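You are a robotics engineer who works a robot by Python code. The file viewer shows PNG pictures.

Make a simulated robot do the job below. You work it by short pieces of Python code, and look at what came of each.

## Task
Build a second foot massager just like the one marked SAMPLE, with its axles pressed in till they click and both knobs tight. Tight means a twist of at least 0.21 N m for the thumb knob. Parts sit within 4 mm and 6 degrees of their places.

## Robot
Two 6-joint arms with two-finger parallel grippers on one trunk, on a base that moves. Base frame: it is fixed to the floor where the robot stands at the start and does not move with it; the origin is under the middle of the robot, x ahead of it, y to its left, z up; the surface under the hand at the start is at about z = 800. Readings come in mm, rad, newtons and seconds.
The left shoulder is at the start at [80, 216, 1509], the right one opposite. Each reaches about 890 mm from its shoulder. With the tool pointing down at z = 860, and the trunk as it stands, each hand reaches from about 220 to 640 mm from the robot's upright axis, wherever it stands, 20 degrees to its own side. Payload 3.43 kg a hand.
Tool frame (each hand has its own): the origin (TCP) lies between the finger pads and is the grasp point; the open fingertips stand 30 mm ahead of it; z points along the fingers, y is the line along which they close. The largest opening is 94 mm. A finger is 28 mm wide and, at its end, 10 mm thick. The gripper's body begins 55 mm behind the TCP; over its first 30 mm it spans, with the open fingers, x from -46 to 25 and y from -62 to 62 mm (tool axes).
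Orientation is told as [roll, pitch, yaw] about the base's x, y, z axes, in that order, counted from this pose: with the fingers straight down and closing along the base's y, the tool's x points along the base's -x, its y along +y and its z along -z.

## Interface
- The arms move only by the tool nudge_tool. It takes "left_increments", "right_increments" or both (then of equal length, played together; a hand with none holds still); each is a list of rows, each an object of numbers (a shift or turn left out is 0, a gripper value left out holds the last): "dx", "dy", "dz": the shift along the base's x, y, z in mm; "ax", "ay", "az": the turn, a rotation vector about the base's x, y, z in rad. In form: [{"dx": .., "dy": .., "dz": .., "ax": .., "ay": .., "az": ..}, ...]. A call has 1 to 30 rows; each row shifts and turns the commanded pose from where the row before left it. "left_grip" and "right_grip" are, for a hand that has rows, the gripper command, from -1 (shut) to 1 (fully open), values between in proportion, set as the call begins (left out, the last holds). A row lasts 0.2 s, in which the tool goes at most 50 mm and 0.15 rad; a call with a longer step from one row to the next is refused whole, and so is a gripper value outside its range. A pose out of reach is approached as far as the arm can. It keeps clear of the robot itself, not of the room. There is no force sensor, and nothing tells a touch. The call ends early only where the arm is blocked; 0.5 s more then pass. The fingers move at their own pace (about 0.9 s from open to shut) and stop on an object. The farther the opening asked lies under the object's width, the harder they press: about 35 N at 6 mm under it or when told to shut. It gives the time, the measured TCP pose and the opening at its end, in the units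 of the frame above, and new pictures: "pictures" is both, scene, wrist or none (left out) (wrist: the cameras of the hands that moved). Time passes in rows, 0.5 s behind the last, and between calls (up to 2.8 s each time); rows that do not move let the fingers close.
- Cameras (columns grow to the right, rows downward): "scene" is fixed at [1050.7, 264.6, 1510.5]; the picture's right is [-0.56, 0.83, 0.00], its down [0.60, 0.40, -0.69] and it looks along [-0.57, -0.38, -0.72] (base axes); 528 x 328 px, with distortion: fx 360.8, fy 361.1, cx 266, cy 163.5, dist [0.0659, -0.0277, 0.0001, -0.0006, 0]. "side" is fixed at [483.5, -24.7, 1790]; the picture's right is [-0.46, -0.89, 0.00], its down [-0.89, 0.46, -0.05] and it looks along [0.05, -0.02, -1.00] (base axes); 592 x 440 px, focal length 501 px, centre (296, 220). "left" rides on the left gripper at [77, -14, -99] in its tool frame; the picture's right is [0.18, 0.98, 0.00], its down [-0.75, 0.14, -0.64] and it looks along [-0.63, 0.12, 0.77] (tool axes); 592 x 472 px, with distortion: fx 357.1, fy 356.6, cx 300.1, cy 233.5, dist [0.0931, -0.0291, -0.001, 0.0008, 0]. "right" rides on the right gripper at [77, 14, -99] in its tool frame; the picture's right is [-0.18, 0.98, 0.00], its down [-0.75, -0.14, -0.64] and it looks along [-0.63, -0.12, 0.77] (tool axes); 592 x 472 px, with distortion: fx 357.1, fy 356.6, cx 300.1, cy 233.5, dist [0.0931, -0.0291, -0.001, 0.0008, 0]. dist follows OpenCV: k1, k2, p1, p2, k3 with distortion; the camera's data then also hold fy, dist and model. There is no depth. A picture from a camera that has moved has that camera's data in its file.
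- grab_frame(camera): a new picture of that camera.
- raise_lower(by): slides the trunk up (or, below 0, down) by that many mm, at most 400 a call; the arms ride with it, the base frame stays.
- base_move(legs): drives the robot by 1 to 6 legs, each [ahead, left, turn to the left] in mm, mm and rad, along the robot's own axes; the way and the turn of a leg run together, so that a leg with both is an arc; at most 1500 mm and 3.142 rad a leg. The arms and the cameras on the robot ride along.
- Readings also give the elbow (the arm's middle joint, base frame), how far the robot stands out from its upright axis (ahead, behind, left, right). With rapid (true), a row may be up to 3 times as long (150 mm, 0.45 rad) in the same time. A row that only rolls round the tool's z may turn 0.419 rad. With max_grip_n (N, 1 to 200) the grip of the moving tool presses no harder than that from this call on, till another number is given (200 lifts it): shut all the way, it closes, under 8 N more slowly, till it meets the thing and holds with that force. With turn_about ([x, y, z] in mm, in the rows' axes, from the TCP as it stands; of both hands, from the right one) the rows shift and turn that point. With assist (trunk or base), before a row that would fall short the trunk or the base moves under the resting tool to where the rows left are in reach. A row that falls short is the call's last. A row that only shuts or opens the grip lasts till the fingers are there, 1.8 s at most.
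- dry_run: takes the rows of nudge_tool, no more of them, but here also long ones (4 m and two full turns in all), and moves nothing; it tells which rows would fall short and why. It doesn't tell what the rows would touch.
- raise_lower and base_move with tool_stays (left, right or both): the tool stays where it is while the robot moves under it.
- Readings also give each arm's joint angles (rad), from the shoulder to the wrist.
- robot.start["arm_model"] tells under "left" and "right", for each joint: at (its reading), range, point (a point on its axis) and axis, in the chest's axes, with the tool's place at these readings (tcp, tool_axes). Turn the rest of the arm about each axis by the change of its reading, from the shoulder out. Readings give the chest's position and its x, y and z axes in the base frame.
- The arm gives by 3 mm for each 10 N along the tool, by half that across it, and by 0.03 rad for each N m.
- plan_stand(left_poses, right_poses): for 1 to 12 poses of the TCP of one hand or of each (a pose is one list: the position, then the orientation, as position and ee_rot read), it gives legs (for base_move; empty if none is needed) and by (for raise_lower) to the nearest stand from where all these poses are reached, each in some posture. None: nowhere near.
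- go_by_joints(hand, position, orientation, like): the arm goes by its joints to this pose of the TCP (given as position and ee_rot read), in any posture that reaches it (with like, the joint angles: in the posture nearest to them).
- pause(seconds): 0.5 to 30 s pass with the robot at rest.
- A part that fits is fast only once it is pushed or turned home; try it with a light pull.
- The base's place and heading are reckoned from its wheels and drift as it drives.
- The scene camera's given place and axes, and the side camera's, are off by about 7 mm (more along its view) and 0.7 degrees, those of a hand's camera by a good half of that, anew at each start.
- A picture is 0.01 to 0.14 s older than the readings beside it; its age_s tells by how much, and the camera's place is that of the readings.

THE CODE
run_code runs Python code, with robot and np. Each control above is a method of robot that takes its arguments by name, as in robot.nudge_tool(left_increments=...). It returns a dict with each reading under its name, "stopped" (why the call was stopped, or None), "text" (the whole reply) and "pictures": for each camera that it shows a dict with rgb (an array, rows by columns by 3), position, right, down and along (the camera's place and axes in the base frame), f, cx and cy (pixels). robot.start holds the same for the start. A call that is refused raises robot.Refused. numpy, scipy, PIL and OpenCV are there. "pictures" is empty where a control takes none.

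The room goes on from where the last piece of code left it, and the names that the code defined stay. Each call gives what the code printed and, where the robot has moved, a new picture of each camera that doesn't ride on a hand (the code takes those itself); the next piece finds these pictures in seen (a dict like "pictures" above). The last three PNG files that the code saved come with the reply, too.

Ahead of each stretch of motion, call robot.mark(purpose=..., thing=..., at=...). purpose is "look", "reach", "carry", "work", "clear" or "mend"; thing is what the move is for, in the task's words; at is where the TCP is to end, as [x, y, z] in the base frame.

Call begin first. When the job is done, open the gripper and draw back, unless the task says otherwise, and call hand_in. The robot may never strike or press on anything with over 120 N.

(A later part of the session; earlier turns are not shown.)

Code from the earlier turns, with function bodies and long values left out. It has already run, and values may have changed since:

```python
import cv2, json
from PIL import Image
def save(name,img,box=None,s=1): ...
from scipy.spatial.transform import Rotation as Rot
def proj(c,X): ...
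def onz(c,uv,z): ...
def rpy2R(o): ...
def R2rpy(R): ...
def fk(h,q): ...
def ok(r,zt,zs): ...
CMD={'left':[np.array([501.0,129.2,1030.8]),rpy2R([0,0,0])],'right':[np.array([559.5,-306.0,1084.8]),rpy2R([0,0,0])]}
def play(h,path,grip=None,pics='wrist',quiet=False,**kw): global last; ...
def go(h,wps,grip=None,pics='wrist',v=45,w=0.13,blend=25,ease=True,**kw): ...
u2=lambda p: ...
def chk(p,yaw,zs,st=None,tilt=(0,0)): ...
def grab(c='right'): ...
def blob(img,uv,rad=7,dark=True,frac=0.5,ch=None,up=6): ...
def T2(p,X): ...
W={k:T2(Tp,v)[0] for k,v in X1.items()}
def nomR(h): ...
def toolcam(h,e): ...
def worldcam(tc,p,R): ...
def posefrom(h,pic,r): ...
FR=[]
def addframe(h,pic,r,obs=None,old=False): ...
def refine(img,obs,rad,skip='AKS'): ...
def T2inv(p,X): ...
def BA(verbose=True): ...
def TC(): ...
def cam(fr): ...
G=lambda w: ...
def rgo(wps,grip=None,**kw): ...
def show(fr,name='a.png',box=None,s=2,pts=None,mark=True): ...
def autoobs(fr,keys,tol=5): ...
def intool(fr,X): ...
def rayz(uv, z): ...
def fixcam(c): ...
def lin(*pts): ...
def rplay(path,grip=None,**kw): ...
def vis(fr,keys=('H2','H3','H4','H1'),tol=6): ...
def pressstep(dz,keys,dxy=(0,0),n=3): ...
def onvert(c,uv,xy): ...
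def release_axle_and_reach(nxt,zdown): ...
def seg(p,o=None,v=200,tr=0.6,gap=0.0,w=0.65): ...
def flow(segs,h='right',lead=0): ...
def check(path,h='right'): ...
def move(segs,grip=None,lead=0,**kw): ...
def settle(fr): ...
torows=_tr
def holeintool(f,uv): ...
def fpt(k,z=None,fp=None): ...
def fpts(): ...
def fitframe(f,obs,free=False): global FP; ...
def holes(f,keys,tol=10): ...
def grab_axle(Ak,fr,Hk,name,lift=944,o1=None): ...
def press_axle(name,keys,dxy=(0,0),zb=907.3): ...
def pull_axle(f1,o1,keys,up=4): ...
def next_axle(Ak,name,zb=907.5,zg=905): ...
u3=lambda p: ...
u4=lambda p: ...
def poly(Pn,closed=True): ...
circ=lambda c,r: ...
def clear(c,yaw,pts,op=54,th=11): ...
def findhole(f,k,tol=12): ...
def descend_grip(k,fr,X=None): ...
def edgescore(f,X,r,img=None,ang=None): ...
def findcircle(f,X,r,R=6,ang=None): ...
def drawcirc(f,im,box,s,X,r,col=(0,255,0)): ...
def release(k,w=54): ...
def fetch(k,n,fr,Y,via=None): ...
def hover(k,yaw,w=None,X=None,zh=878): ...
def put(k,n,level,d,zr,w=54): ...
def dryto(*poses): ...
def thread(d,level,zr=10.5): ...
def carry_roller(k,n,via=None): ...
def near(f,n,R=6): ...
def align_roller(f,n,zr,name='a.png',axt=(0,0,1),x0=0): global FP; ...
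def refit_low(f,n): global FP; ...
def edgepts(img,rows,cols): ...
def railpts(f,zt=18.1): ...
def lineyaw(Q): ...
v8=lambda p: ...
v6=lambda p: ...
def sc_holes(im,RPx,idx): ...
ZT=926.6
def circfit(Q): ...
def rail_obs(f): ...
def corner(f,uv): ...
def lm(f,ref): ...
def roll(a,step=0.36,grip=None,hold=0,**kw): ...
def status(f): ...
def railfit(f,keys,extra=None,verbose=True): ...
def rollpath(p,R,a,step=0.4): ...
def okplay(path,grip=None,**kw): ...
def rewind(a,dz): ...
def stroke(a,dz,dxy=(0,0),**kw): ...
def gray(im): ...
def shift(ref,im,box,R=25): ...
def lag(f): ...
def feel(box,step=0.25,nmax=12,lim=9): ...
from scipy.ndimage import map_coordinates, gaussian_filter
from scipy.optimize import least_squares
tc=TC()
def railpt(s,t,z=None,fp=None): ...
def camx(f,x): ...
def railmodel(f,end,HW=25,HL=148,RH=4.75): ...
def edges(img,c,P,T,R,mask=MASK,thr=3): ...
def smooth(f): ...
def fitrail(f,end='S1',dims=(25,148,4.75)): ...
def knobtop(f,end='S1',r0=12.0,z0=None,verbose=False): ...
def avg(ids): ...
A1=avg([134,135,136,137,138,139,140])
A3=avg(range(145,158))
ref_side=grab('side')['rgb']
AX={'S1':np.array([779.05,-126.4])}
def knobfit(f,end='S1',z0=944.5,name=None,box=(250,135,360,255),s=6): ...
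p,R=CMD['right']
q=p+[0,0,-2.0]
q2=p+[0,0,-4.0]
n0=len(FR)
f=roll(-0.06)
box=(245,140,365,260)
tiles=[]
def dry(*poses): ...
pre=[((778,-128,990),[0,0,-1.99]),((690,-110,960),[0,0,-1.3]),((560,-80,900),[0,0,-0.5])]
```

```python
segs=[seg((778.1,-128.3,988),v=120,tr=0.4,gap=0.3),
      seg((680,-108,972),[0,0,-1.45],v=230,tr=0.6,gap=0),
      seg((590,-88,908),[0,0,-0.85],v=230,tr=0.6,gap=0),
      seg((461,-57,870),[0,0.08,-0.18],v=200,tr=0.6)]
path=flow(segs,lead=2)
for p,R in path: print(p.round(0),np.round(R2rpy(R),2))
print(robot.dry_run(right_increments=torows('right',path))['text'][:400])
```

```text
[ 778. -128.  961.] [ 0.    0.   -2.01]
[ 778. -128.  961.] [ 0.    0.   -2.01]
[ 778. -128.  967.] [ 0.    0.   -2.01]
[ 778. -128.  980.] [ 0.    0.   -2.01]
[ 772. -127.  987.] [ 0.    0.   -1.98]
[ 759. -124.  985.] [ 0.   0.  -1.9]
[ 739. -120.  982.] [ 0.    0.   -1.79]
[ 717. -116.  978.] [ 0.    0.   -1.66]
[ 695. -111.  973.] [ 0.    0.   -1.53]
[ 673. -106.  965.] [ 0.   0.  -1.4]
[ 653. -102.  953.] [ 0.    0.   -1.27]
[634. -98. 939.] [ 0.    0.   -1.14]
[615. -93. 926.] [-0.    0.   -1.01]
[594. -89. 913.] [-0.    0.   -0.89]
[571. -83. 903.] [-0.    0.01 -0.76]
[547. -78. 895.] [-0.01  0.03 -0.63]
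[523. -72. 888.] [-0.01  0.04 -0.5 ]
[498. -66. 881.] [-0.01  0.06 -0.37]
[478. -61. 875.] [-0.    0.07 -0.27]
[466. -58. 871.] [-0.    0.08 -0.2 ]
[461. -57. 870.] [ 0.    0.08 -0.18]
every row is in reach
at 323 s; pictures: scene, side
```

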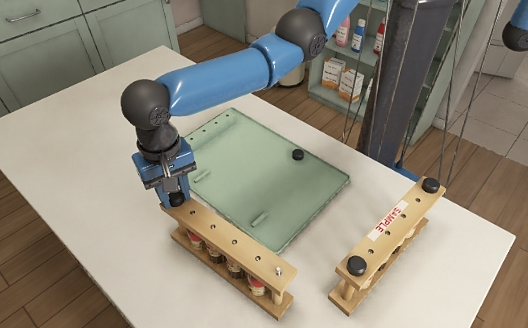

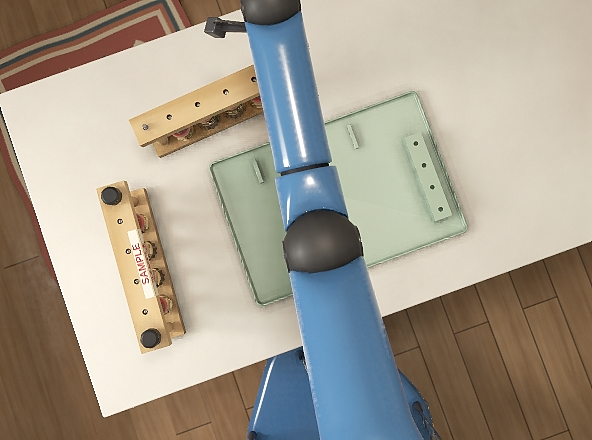

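```python
robot.mark(purpose='reach',thing='thumb knob 2',at=[431.5,-51.5,838])
f=move(segs,grip=52,lead=3); f=settle(f)
X,sc=findcircle(f,W['K2'],11.7,R=5); print('K2 top',X,sc)
u=proj(cam(f),X)[0]; box=np.array([int(u[0])-70,int(u[1])-70,int(u[0])+70,int(u[1])+70])
im=show(f,None,tuple(box),6,mark=False); im=((im/255.)**.6*255).astype(np.uint8); drawcirc(f,im,box,6,X,11.7); drawcirc(f,im,box,6,X-[0,0,16],15.8,(255,0,0)); drawcirc(f,im,box,6,X-[0,0,3.6],15.8,(255,255,0)); Image.fromarray(im).save('a.png')
show(f,'b.png',None,1.5,mark=False)
```

```text
t 327.8 n 22 cmd [461. -57. 870.] err [-0.9  0.6 -2.6] roterr mrad [ 1.25 -4.29  2.84] w 52.1 chest z 1384.7 
settled by [-0.1   0.53 -0.03]
K2 top [427.93 -49.68 819.97] 4.424553
at 328 s; pictures: scene, side, a.png, b.png
```

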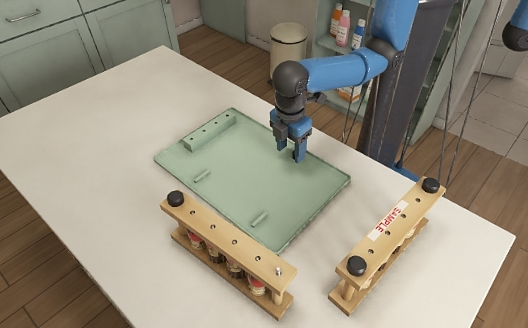

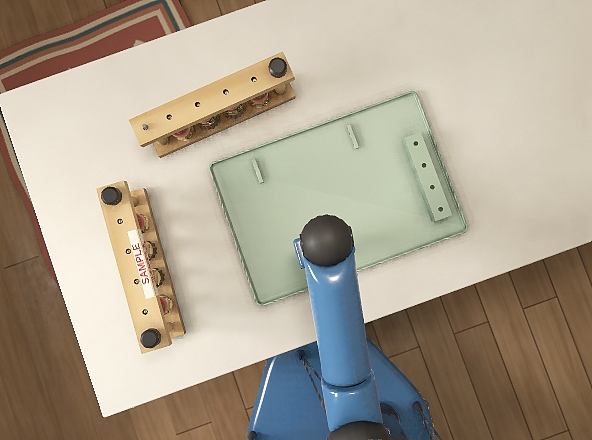

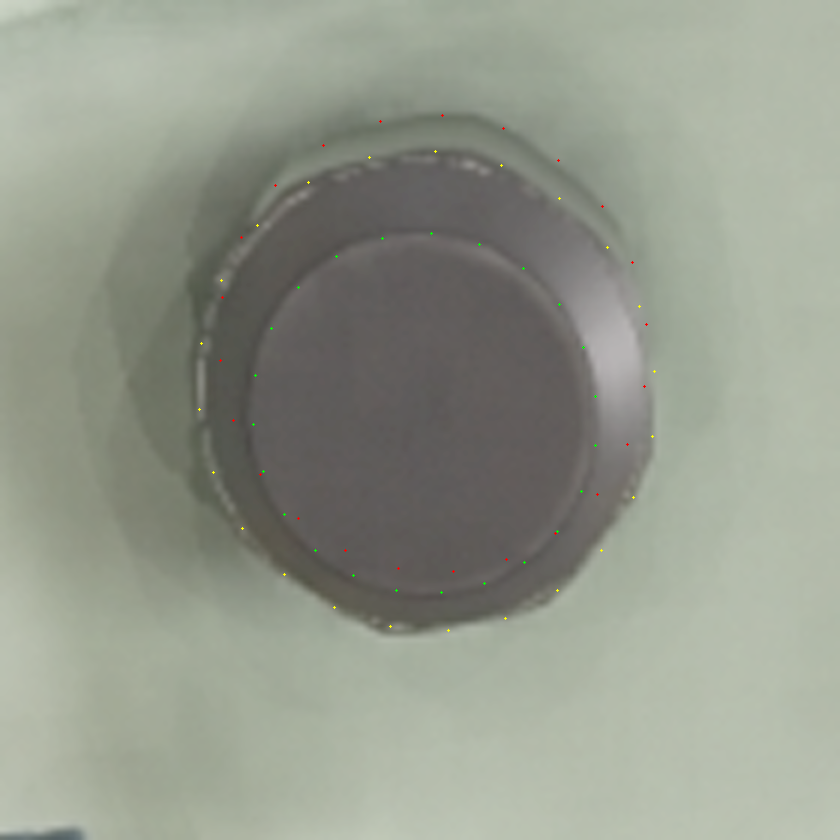

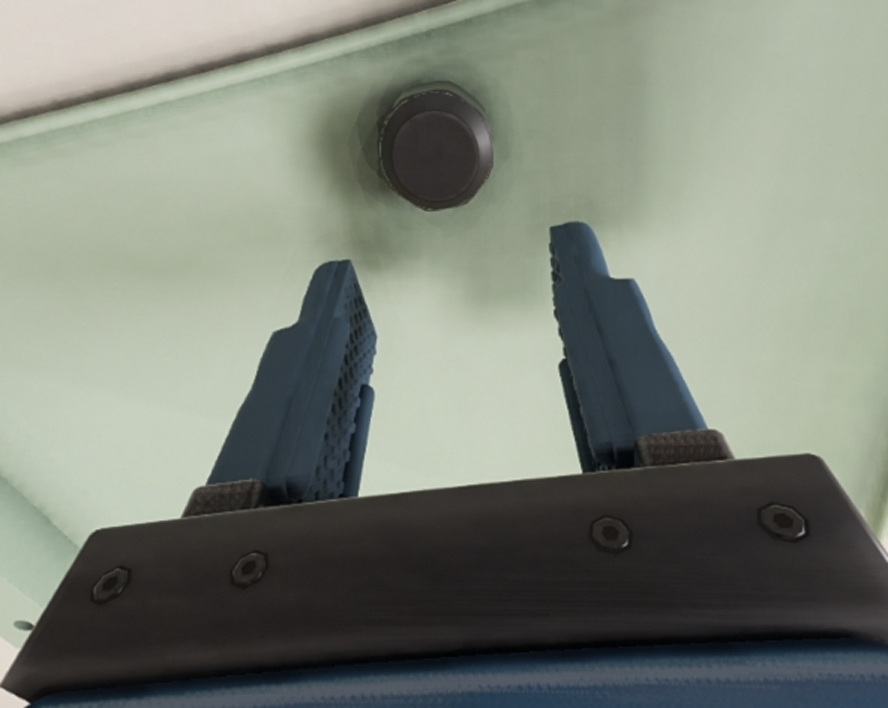

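```python
W['K2']=X.copy(); e=f['p0']-f['cmd']; print('err',e)
TI=0.13; ya=-0.18; d=np.array([np.cos(ya),np.sin(ya),0])
tgt=np.r_[X[:2],838.0]+26*TI*d; c=tgt-[0.3,e[1],-2.0]; print(tgt,c)
segs=[seg(c+9*d+[0,0,17],[0,0.11,ya],v=90,tr=0.4),seg(c,[0,TI,ya],v=60,tr=0.5)]
f=move(segs,grip=44); f=settle(f); print('tool',intool(f,X),intool(f,X-[0,0,8]),f['p0'])
X2,sc=findcircle(f,X,11.7,R=3); print(X2,sc,intool(f,X2-[0,0,8]))
box=np.array([220,110,400,290]); im=show(f,None,tuple(box),5,mark=False); im=((im/255.)**.6*255).astype(np.uint8); drawcirc(f,im,box,5,X2,11.7); drawcirc(f,im,box,5,X2-[0,0,16],15.8,(255,0,0)); Image.fromarray(im).save('a.png')
```

```text
err [-0.87  2.1  -2.36]
[431.26 -50.29 838.  ] [430.96 -52.39 840.  ]
t 329.5 n 6 cmd [430.96 -52.39 840.  ] err [ 0.84  0.69 -1.5 ] roterr mrad [3.81 4.39 3.6 ] w 44.3 chest z 1384.5 
settled by [-0.05  0.05 -0.06]
tool [ 1.54  0.68 19.02] [ 0.47  0.66 26.95] [431.82 -51.11 838.6 ]
[430.18 -49.68 819.97] 3.8817167 [-1.72  1.06 26.65]
at 329 s; pictures: scene, side, a.png
```

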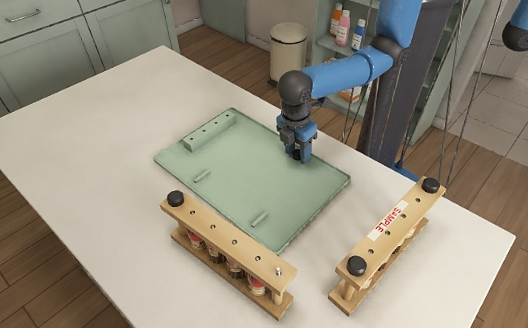

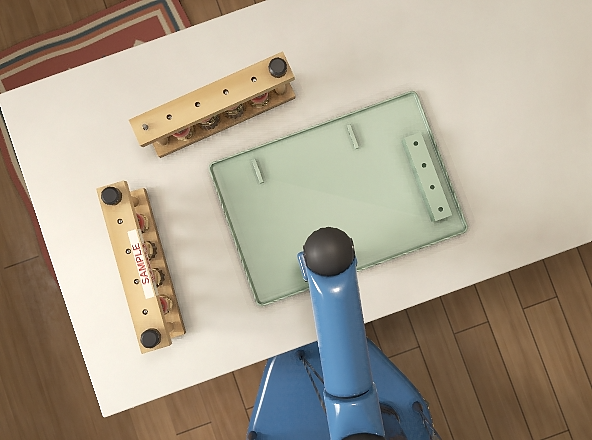

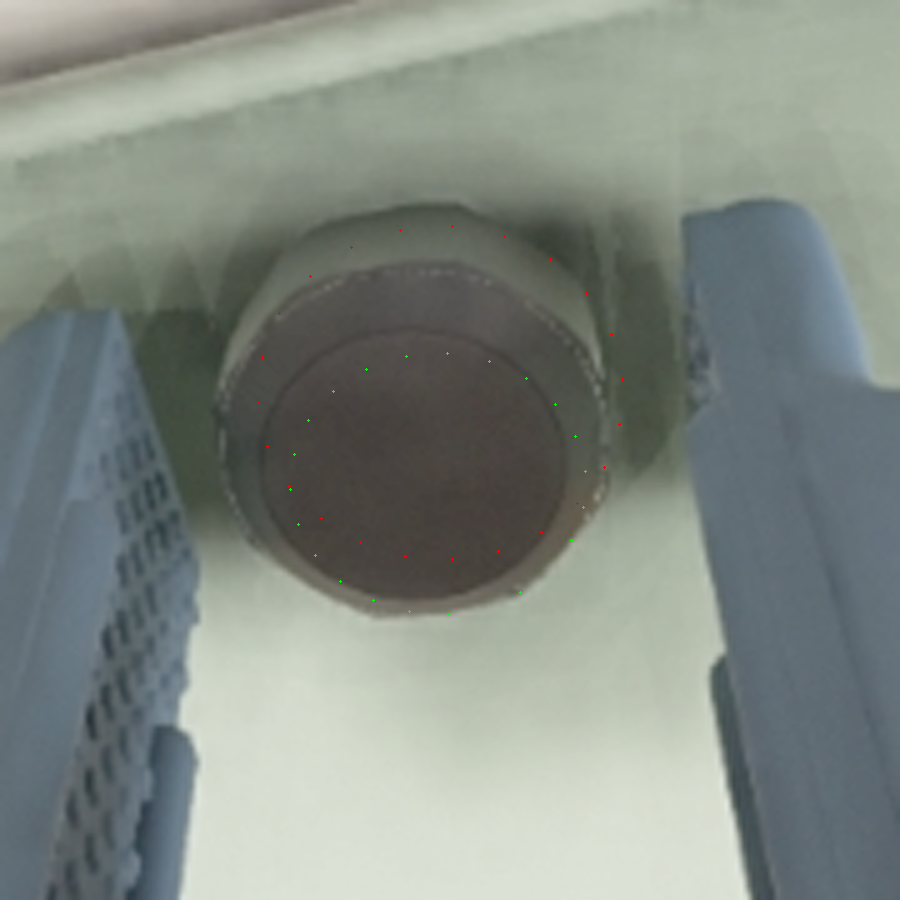

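```python
f_pre=f
print(intool(f,onz(cam(f),np.array([[302.2,202.8]]),820)[0]-[0,0,8]))
f=rplay(lin(CMD['right'][0])*3,grip=0); f=settle(f); f_g=f
box=(250,135,360,255); s=7
im=(f['rgb'][box[1]:box[3],box[0]:box[2]].astype(np.float32)/255)**.5*255
im=cv2.resize(np.clip((im-40)*2,0,255).astype(np.uint8),None,fx=s,fy=s,interpolation=cv2.INTER_CUBIC); Image.fromarray(im).save('a.png')
```

```text
[ 0.63 -0.49 26.93]
t 330.6 n 3 cmd [430.96 -52.39 840.  ] err [ 0.64  0.79 -1.9 ] roterr mrad [ 2.93 -0.53  3.61] w 30.7 chest z 1384.5 
settled by [-0.57  0.47 -0.02]
at 331 s; pictures: scene, side, a.png
```

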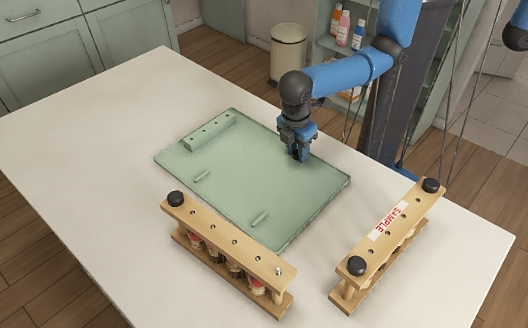

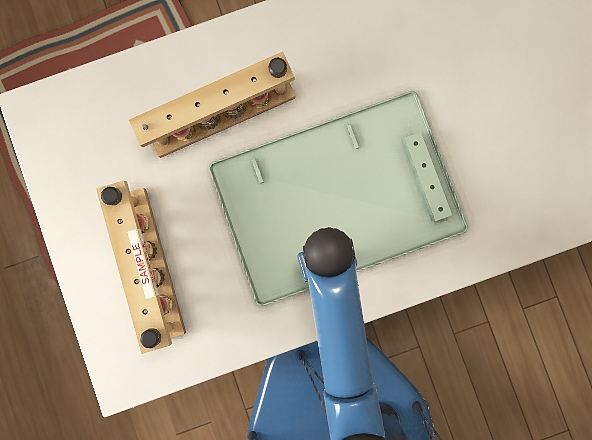

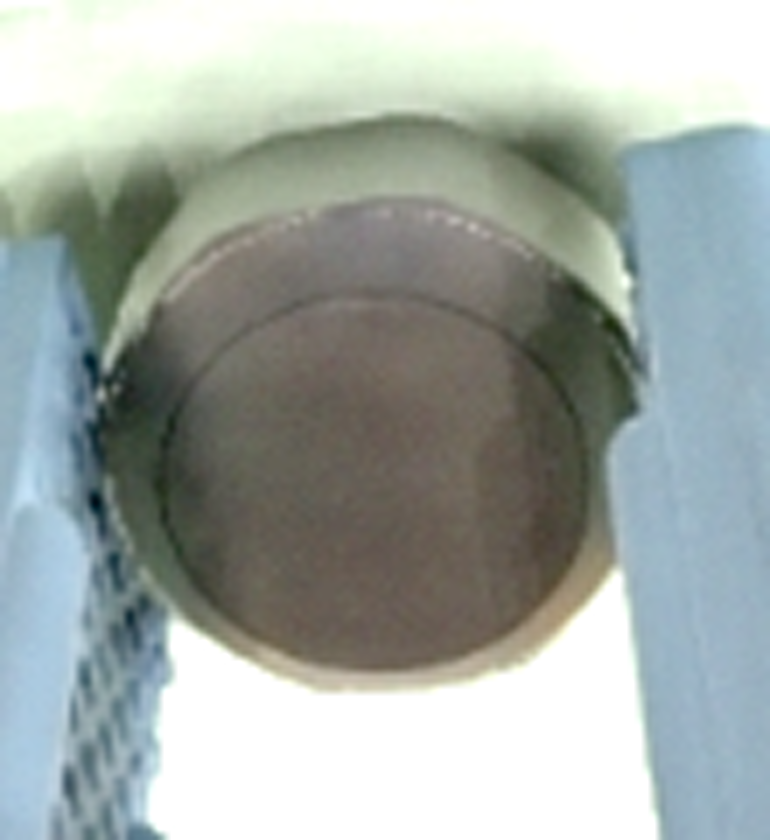

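```python
def topfit(img,X0,nrm,r=11.7,free=False,name=None):
    """top circle of the knob in the tool frame; nrm = the knob's axis in the tool frame"""
    img=np.stack([gaussian_filter(img[...,k].astype(np.float32),0.5) for k in range(3)],-1)
    e1=np.cross([0,1,0],nrm); e1/=np.linalg.norm(e1); e2=np.cross(nrm,e1)
    a=np.linspace(0,6.283,90,endpoint=False); U=np.outer(np.cos(a),e1)+np.outer(np.sin(a),e2); T=np.outer(-np.sin(a),e1)+np.outer(np.cos(a),e2); y=np.array(X0,float)
    for R in (1.75,1.5,1.25):
        e,n,ok=edges(img,tc,y+r*U,T,R,None,1.0)
        s=least_squares(lambda y:np.r_[((proj(tc,y+r*U[ok])-e[ok])*n[ok]).sum(1),(y[2]-X0[2])*(0.01 if free else 10)],y,loss='cauchy',f_scale=.3); y=s.x
    if name:
        box=(250,135,360,255); sc=7; im=cv2.resize(np.clip((img[box[1]:box[3],box[0]:box[2]]-40)*2,0,255).astype(np.uint8),None,fx=sc,fy=sc,interpolation=cv2.INTER_CUBIC)
        for rr,dz,col in ((r,0,(0,255,0)),(15.6,3.6,(255,255,0)),(15.6,16.2,(255,0,0))):
            for u in (proj(tc,y+dz*nrm+rr*U[::2])-box[:2]+.5)*sc-.5: cv2.circle(im,tuple(np.round(u).astype(int)),1,col,-1)
        Image.fromarray(im).save(name)
    return y,np.median(abs(s.fun)),ok.sum()
gam=lambda rgb:(rgb.astype(np.float32)/255)**.5*255
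nk=f_g['R'].T@[0,0,-1.]; print('axis in tool',nk)
X0=intool(f_g,onz(cam(f_g),np.array([[250+375/7-.5,135+481/7-.5]]),820)[0]); print(X0)
im=np.mean([gam(grab()['rgb']) for _ in range(4)],0)
print(topfit(im,X0,nk,free=True)); KT,_,_=topfit(im,X0,nk,name='a.png'); print(KT,'bottom',KT+16*nk)
print('K1 first grip',topfit(A1,[-0.35,0,17.3],np.array([0,0,1.]),free=True),topfit(A1,[-0.35,0,17.3],np.array([0,0,1.])))
print('K1 third grip',topfit(A3,[-1.3,0,15.65],np.array([0,0,1.]),free=True),topfit(A3,[-1.3,0,15.65],np.array([0,0,1.])))
```

```text
axis in tool [-0.13 -0.    0.99]
[ 1.63 -0.13 18.73]
(array([ 2.2 ,  0.09, 16.48]), np.float64(0.1951151593262474), np.int64(81))
[ 1.03  0.3  18.72] bottom [-1.08  0.27 34.58]
K1 first grip (array([ 3.16,  0.45, 11.91]), np.float64(0.095838614742902), np.int64(56)) (array([-0.11, -0.19, 17.3 ]), np.float64(0.18042032736219177), np.int64(51))
K1 third grip (array([-0.34, -0.  , 13.24]), np.float64(0.13806581643688404), np.int64(53)) (array([-1.8 , -0.29, 15.64]), np.float64(0.3087201297793593), np.int64(53))
at 331 s; pictures: a.png
```

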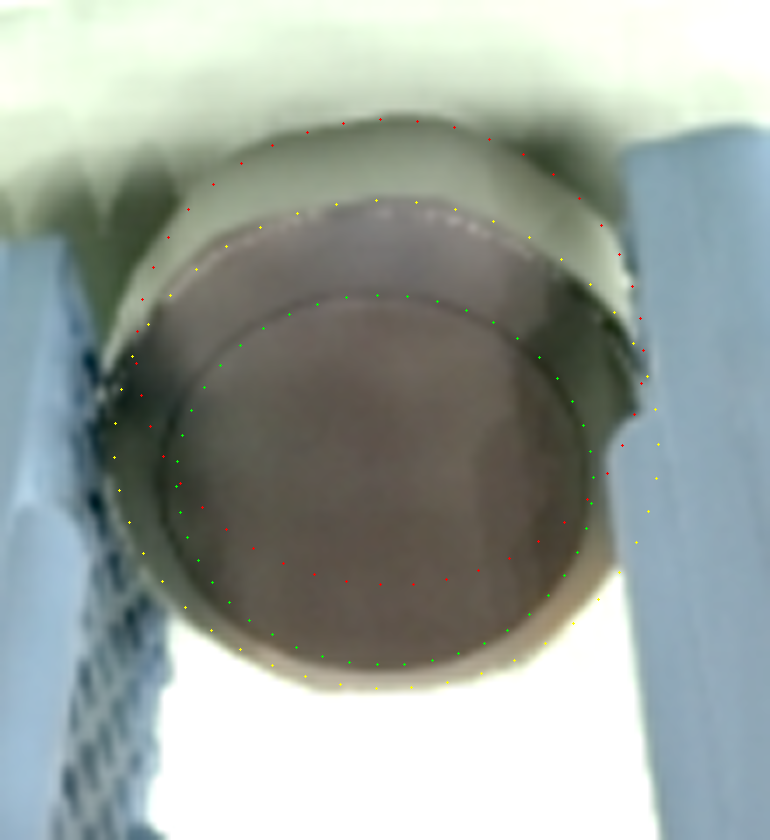

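```python
KB=np.array([-0.6,-0.1,34.6]); Y2=2.9
Rp=rpy2R([0,TI,Y2]); print('axis in world',Rp@nk)
S2=fpt('S2'); dx=np.array([-np.cos(Y2),-np.sin(Y2),0])
hov=S2-19*dx+[0,0,7.5]-Rp@KB-[1.2,1.2,-2.8]; print(S2,hov)
p0=CMD['right'][0]
segs=[seg(p0+[7,-1,22],[0,TI,-0.18],v=110,tr=0.4,gap=0),
      seg((500,-30,890),[0,0.06,0.35],v=200,tr=0.5,w=0.7),
      seg((620,35,918),[0,0.03,1.3],v=200,tr=0.5,w=0.7),
      seg((700,90,988),[0,0.08,2.2],v=200,tr=0.5,w=0.7),
      seg(hov,[0,TI,Y2],v=200,tr=0.5,w=0.7)]
path=flow(segs)
for p,R in path: print(p.round(0),np.round(R2rpy(R),2),(p+R@KB).round(0))
print(len(path),robot.dry_run(right_increments=torows('right',path))['text'][:400])
fin=hov+19*dx-[0,0,16]
print(robot.dry_run(right_increments=torows('right',path[::2]+[path[-1],(fin,Rp),(fin+[4,0,0],rpy2R([0,0,Y2])),(fin+[4,0,-6],rpy2R([0,0,Y2-2.8])),(fin+[4,0,-6],rpy2R([0,0,Y2-5.6]))]))['text'][:400])
```

```text
axis in world [-0.  0. -1.]
[790.32 126.43 939.  ] [766.87 130.61 983.69]
[433. -53. 845.] [-0.    0.13 -0.18] [429. -52. 811.]
[439. -52. 857.] [ 0.    0.13 -0.15] [435. -51. 823.]
[450. -49. 867.] [ 0.    0.12 -0.08] [446. -49. 833.]
[465. -43. 874.] [0.   0.1  0.05] [462. -43. 840.]
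[481. -37. 881.] [0.   0.08 0.18] [478. -38. 847.]
[497. -30. 888.] [0.   0.07 0.32] [495. -31. 853.]
[514. -22. 893.] [0.   0.06 0.46] [513. -23. 858.]
[531. -13. 897.] [0.   0.05 0.6 ] [530. -14. 863.]
[549.  -4. 901.] [0.   0.05 0.73] [548.  -4. 867.]
[566.   6. 905.] [0.   0.04 0.87] [565.   5. 871.]
[583.  15. 909.] [0.   0.04 1.01] [583.  15. 875.]
[601.  25. 914.] [0.   0.03 1.15] [600.  24. 879.]
[617.  34. 919.] [-0.    0.03  1.29] [617.  33. 885.]
[631.  42. 928.] [-0.    0.04  1.42] [631.  42. 893.]
[643.  51. 938.] [-0.    0.04  1.56] [643.  50. 904.]
[655.  59. 949.] [-0.01  0.05  1.7 ] [656.  58. 914.]
[668.  68. 960.] [-0.01  0.06  1.84] [668.  66. 925.]
[680.  76. 970.] [-0.    0.07  1.97] [681.  75. 936.]
[692.  85. 980.] [-0.    0.08  2.11] [693.  83. 946.]
[705.  93. 986.] [-0.    0.08  2.25] [706.  91. 951.]
[718. 101. 987.] [-0.    0.09  2.39] [720.  99. 952.]
[731. 109. 986.] [-0.    0.1   2.52] [734. 107. 952.]
[744. 117. 985.] [-0.    0.11  2.66] [747. 115. 951.]
[756. 124. 984.] [-0.    0.12  2.79] [760. 123. 950.]
[764. 129. 984.] [-0.    0.13  2.87] [768. 128. 949.]
[767. 131. 984.] [0.   0.13 2.9 ] [771. 130. 949.]
26 every row is in reach
every row is in reach
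at 331 s; pictures: scene, side
```

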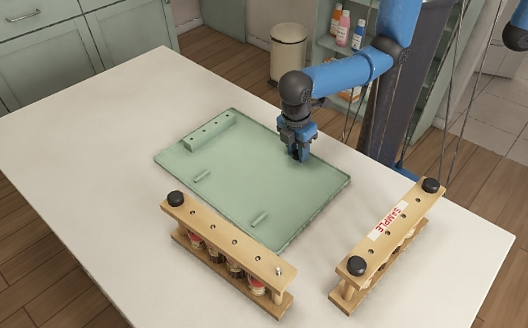

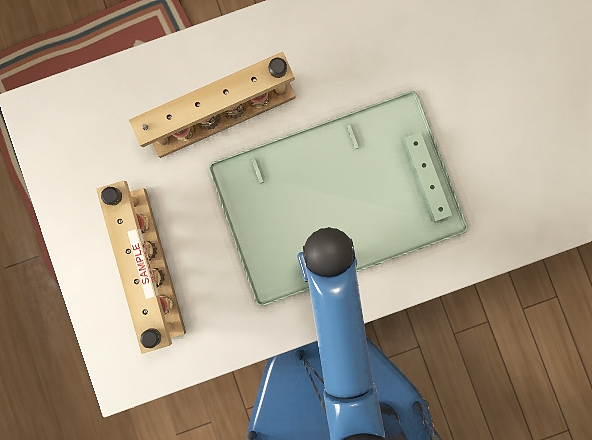

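```python
robot.mark(purpose='carry',thing='thumb knob 2 onto the second stud',at=[785.5,127.5,967])
f=move(segs); f=settle(f); f_h=f
x,r,n=fitrail(f,'S2'); print('rail fit',f['p0'].round(2),x[:3].round(2),(x[3:]*1000).round(1),round(r,2),n)
show(f,'b.png',None,2,pts={'S2':fpt('S2')})
box=(240,70,370,260); s=6
im=np.mean([gam(grab()['rgb']) for _ in range(3)],0); im_h=im
im=cv2.resize(np.clip((im[box[1]:box[3],box[0]:box[2]]-40)*1.3,0,255).astype(np.uint8),None,fx=s,fy=s,interpolation=cv2.INTER_CUBIC)
a=np.linspace(0,6.283,30,endpoint=False); e1=np.cross([0,1,0],nk); e1/=np.linalg.norm(e1); U=np.outer(np.cos(a),e1)+np.outer(np.sin(a),np.cross(nk,e1))
for rr,dz,col in ((12,0,(0,255,0)),(15.6,16.2,(255,0,0))):
    for u in (proj(tc,KB-16*nk+dz*nk+rr*U)-box[:2]+.5)*s-.5: cv2.circle(im,tuple(np.round(u).astype(int)),1,col,-1)
Image.fromarray(im).save('a.png')
```

```text
t 336.1 n 26 cmd [766.87 130.61 983.69] err [ 1.03 -0.41 -2.29] roterr mrad [-5.53 -1.72 -2.66] w 30.7 chest z 1384.5 
settled by [-0.04  0.57 -0.07]
rail fit [767.66 130.89 981.49] [-0.83  0.79 -0.39] [ 0.6 -0.1  1.8] 0.12 148
at 336 s; pictures: scene, side, b.png, a.png
```

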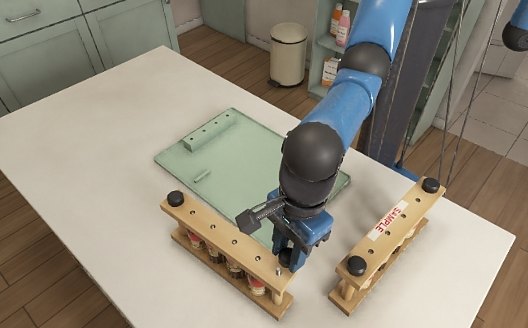

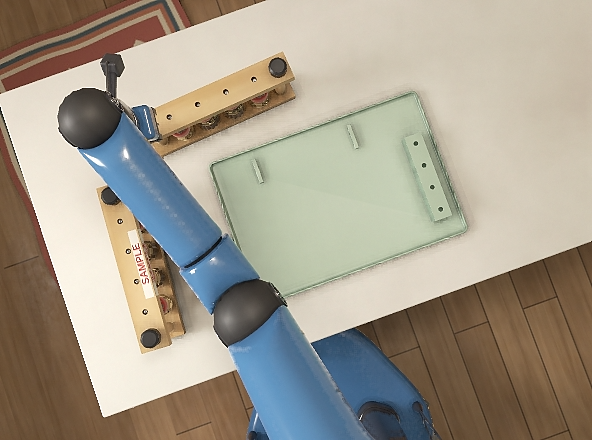

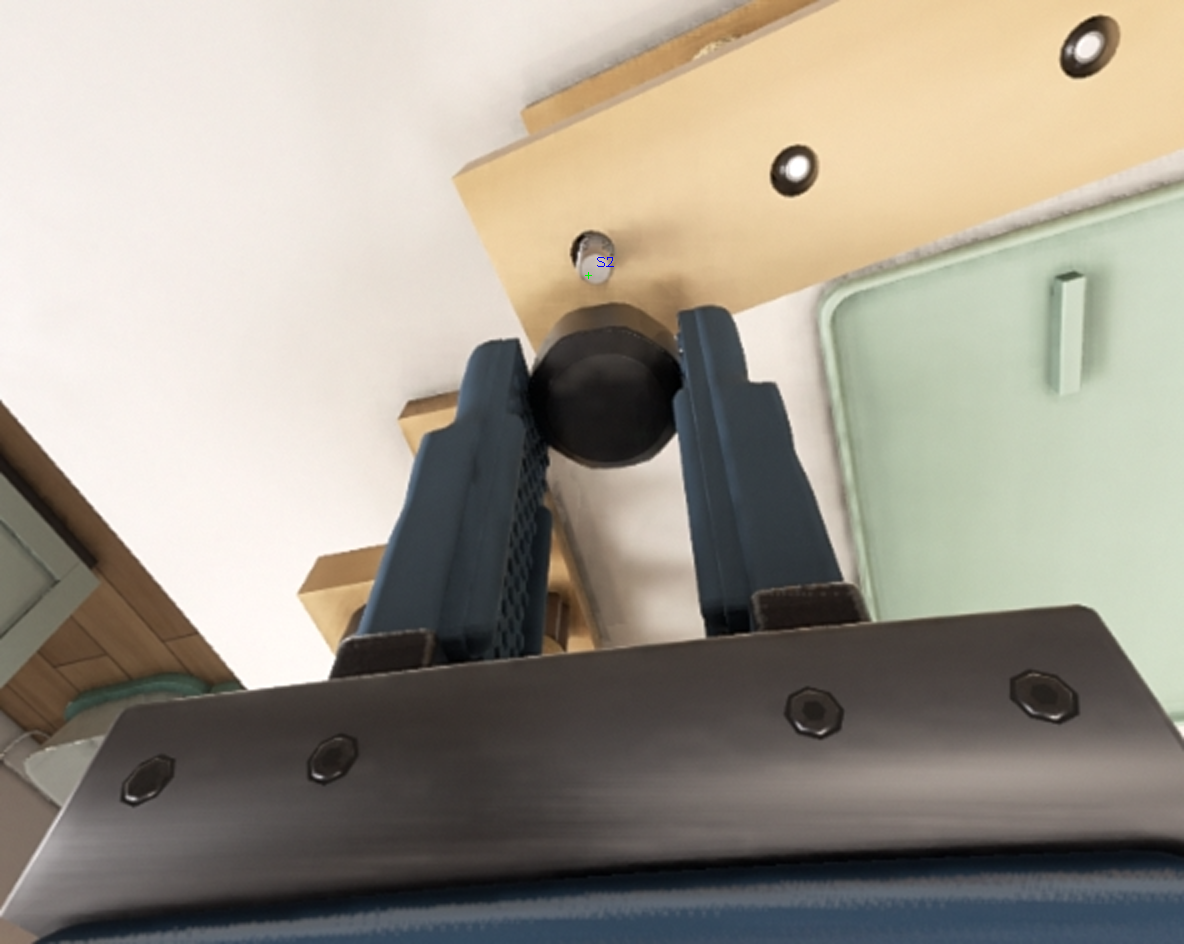

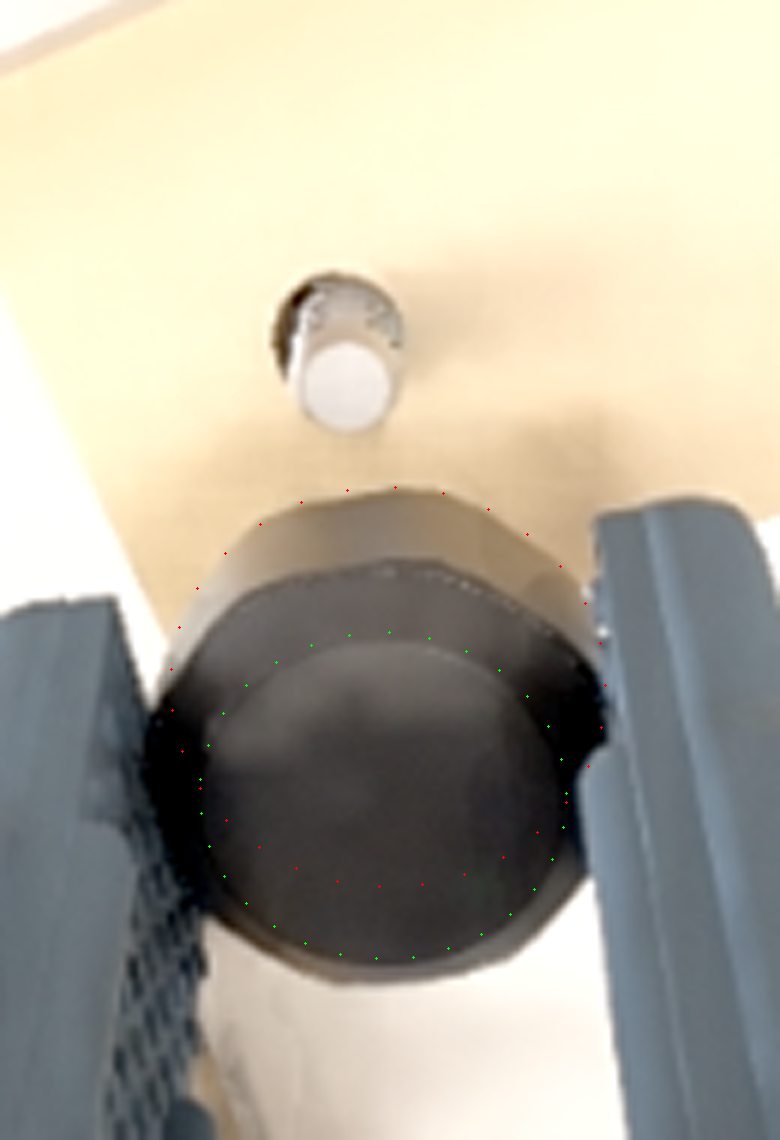

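```python
x=f_h['fit'][0]; c=camx(f_h,x); pf=f_h['p0']+x[:3]; Rf=Rot.from_rotvec(x[3:]).as_matrix()@f_h['R0']
uv=lambda a,b:np.array([[240+(a+.5)/6-.5,70+(b+.5)/6-.5]])
St=onz(c,uv(347.5,387),939)[0]; Ho=onz(c,uv(338,338),ZT)[0]; print('stud',St,'hole',Ho,'with z 938',onz(c,uv(347.5,387),938)[0])
KB=np.array([-0.95,-0.1,34.6]); kb=pf+Rf@KB; print('knob bottom',kb,'axis',Rf@nk,'delta',St-kb)
# the same for knob 1 as a check of the stud's height
for i in (134,):
    x1,r,n=fitrail(FR[i]); print(FR[i]['p0']+x1[:3],r,n)
    save('a.png',gam(FR[i]['rgb']).astype(np.uint8),(240,70,370,260),6)
```

```text
stud [790.16 125.28 939.  ] hole [790.46 126.36 926.6 ] with z 938 [789.89 125.43 938.  ]
knob bottom [770.34 130.8  946.67] axis [ 0. -0. -1.] delta [19.81 -5.52 -7.67]
[ 755.41 -112.07  975.5 ] 0.19736429727137364 178
at 336 s; pictures: a.png
```

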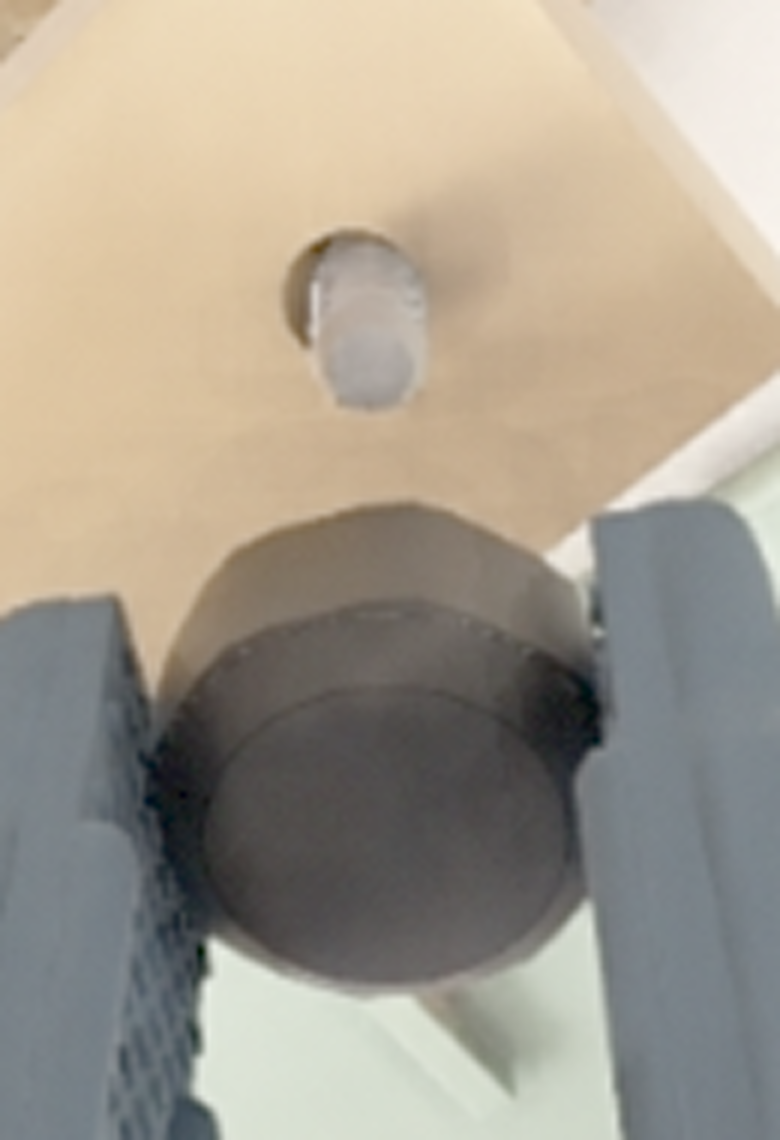

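```python
AX['S2']=np.array([790.15,125.3])
def where(f,end='S2'):
    x,r,n=fitrail(f,end); pf=f['p0']+x[:3]; Rf=Rot.from_rotvec(x[3:]).as_matrix()@f['R0']; kb=pf+Rf@KB
    print('  tcp',pf.round(2),'fit',x[:3].round(2),(x[3:]*1000).round(1),round(r,2),n,'knob bottom',kb.round(2),'to axis',(AX[end]-kb[:2]).round(2)); return AX[end]-kb[:2],kb
p=CMD['right'][0]
f=move([seg(p+[19.8,-5.5,-1],v=50,tr=0.4,gap=0),seg(p+[19.8,-5.5,-4.5],v=30,tr=0.4)]); f=settle(f); d,kb=where(f)
show(f,'a.png',(150,20,500,300),3,mark=False)
```

```text
t 337.3 n 5 cmd [786.67 125.11 979.19] err [ 0.93  1.09 -2.39] roterr mrad [-3.61 -2.2  -1.39] w 30.7 chest z 1384.5 
settled by [0.12 0.6  0.36]
  tcp [787.15 127.27 977.54] fit [-0.5   0.2  -0.26] [ 0.4 -0.6  1. ] 0.09 179 knob bottom [790.71 126.32 943.12] to axis [-0.56 -1.02]
at 337 s; pictures: scene, side, a.png
```

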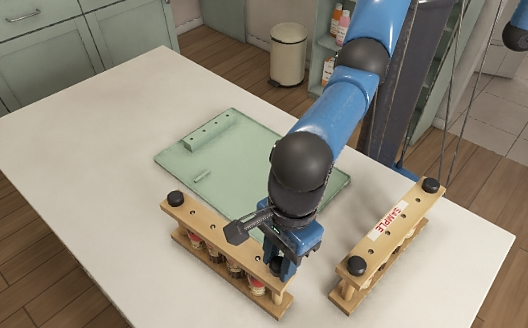

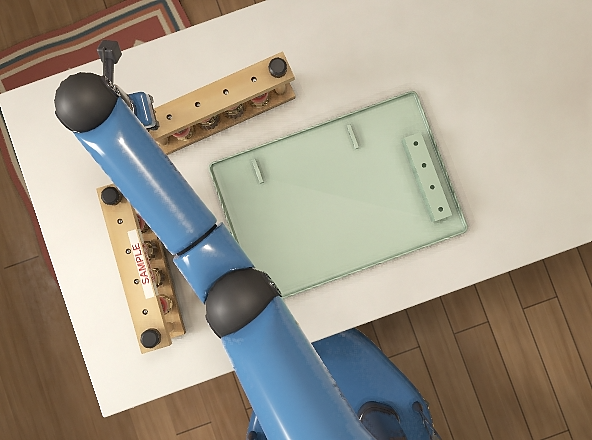

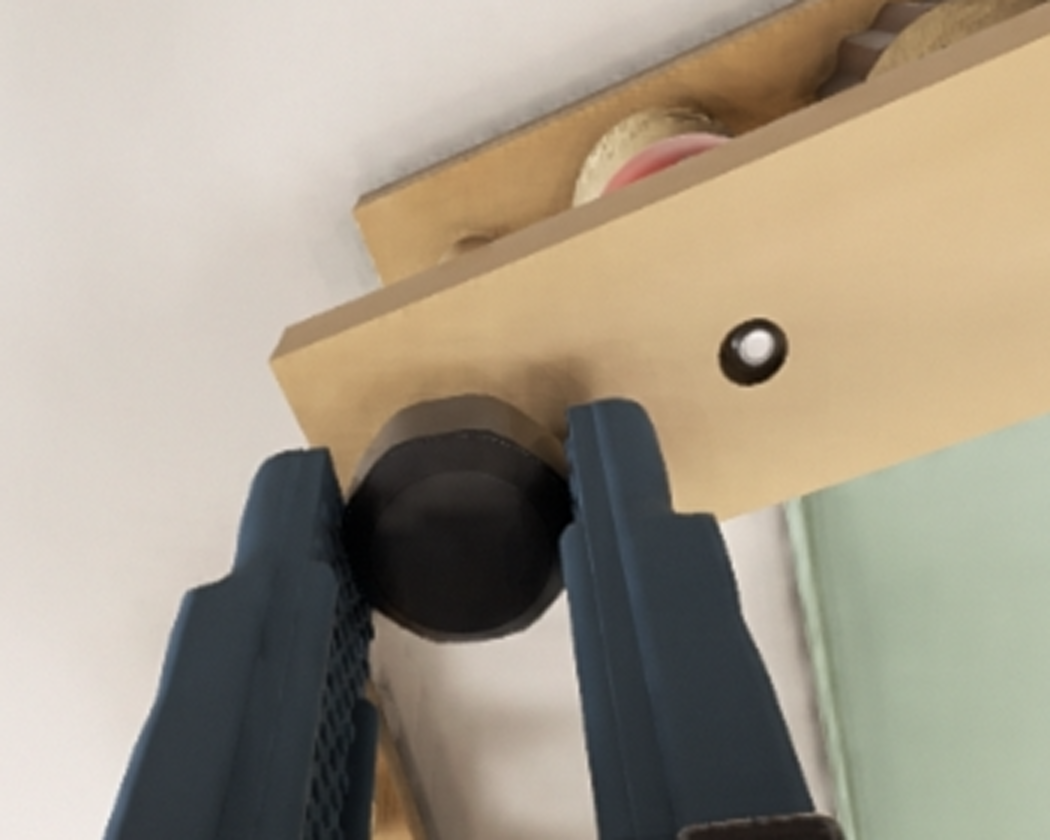

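```python
p=CMD['right'][0]; q=p+[-0.6,-1.1,0]
f=rplay(lin(q+[0,0,-1.5],q+[0,0,-4],q+[0,0,-7],q+[0,0,-10],q+[0,0,-12.5])); f=settle(f); d,kb=where(f); status(f)
show(f,'a.png',(150,20,500,300),3,mark=False)
```

```text
t 338.6 n 5 cmd [786.07 124.01 966.69] err [-0.27  2.39 -0.39] roterr mrad [-3.85 -3.17 -2.39] w 30.7 chest z 1384.8 
settled by [ 0.27 -0.03 -0.79]
  tcp [786.51 126.2  966.49] fit [0.39 0.29 1.51] [ 0.1 -0.3 -0.3] 0.1 174 knob bottom [790.11 125.31 932.07] to axis [ 0.04 -0.01]
   p [786.12 125.91 964.98] p-cmd [ 0.05  1.9  -1.71] rot err [-3.71 -3.74 -1.92] yaw 2.898 j7 -2.73 w 30.7 chest [-0.0005, 0.0, 1.0]
at 339 s; pictures: scene, side, a.png
```

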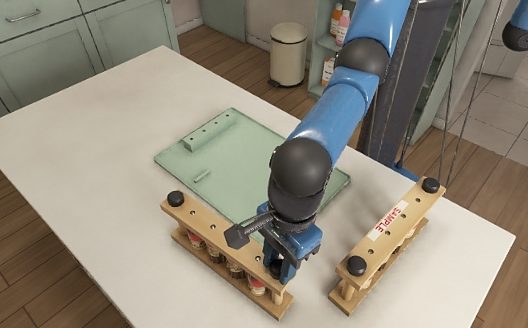

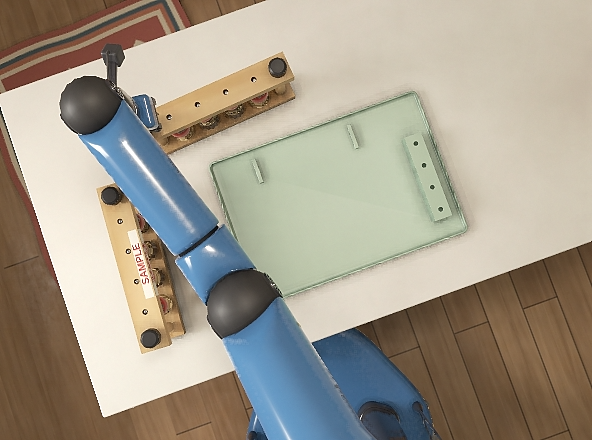

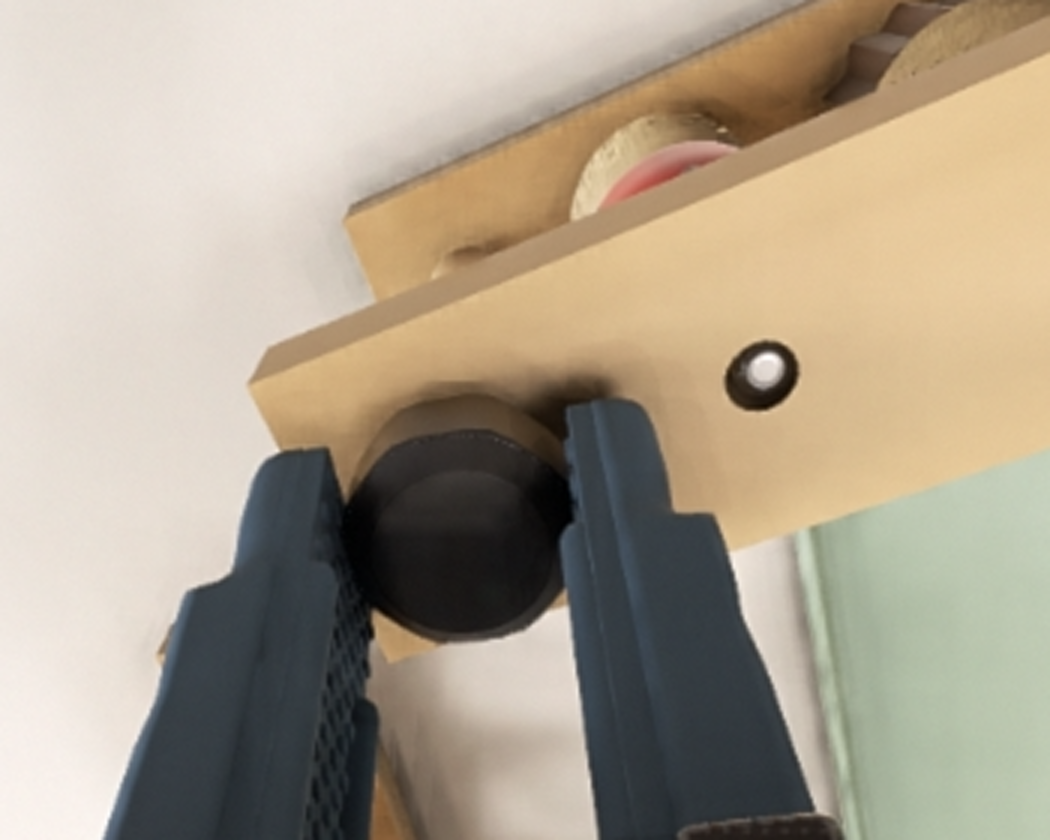

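```python
robot.mark(purpose='work',thing='thumb knob 2: screw it down',at=[790.2,125.3,965])
ref_side2=grab('side')['rgb']
f=move([seg((789.7,123.3,967.2),[0,0,3.0],v=50,tr=0.4,w=0.4)],grip=44,lead=3); f=settle(f); status(f)
x,r,n=fitrail(f,'S2'); print((f['p0']+x[:3]).round(2),(x[3:]*1000).round(1),round(r,2),n)
Image.fromarray(knobfit(f,'S2',z0=948.2,name=1)).save('a.png')
```

```text
t 340.7 n 7 cmd [789.7 123.3 967.2] err [ 0.8  0.4 -3.6] roterr mrad [ 0.71 -2.12  0.  ] w 43.6 chest z 1384.3 
settled by [-0.12  1.5   0.16]
   p [790.16 126.03 964.11] p-cmd [ 0.46  2.73 -3.09] rot err [ 3.88 -1.72 -1.33] yaw 2.999 j7 -2.843 w 43.6 chest [0.0001, 0.0001, 1.0]
[790.44 125.49 964.46] [ 0.1 -0.9 -0.7] 0.1 175
at 341 s; pictures: scene, side, a.png
```

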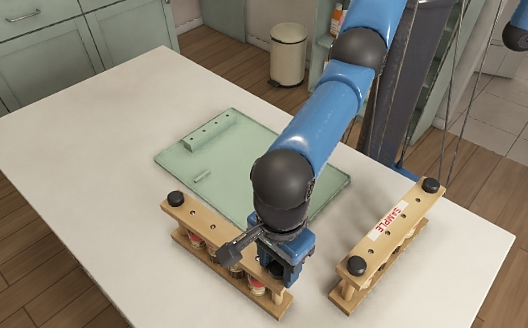

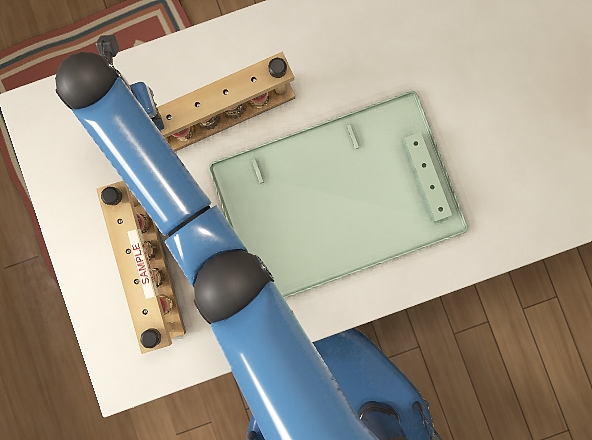

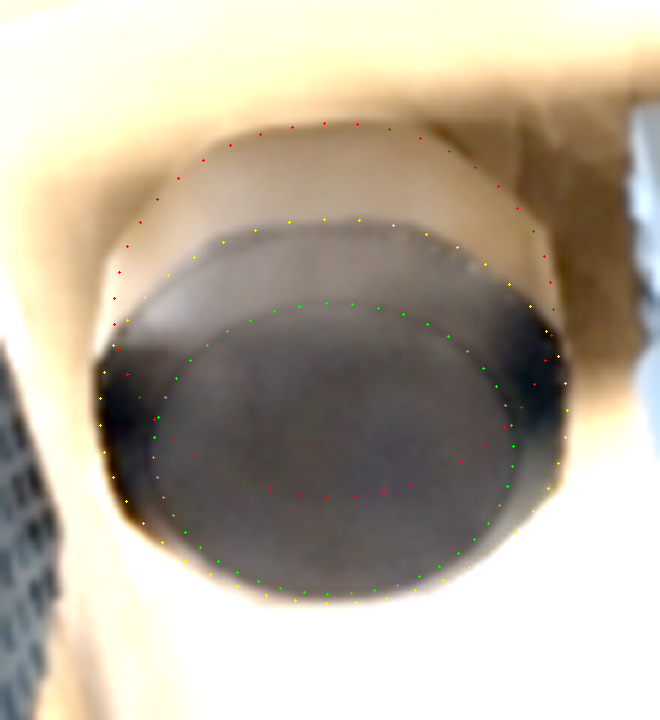

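```python
BOX2=(255,50,300,100)
def rep(f,z0,name='a.png'):
    status(f); x,r,n=fitrail(f,'S2'); print('   rail fit tcp',(f['p0']+x[:3]).round(2),(x[3:]*1000).round(1),round(r,2),n,'far end',shift(ref_side2,grab('side')['rgb'],BOX2)[0].round(2))
    if name: Image.fromarray(knobfit(f,'S2',z0=z0,name=1)).save(name)
f=stroke(5.68,3.2); TOT=5.68; rep(f,948.2-TOT/6.283*1.5)
```

```text
t 346.2 n 22 cmd [789.7 123.3 964. ] err [ 0.3  1.  -0.4] roterr mrad [0.89 2.68 4.  ] w 30.1 chest z 1382.8 
   p [790.47 124.67 963.29] p-cmd [ 0.77  1.37 -0.71] rot err [1.05 2.72 4.05] yaw -2.676 j7 2.829 w 30.1 chest [-0.0008, 0.0002, 1.0]
   rail fit tcp [790.66 125.51 963.01] [ 0.  -0.5  2.4] 0.08 159 far end [-0.07  0.03]
at 346 s; pictures: scene, side, a.png
```

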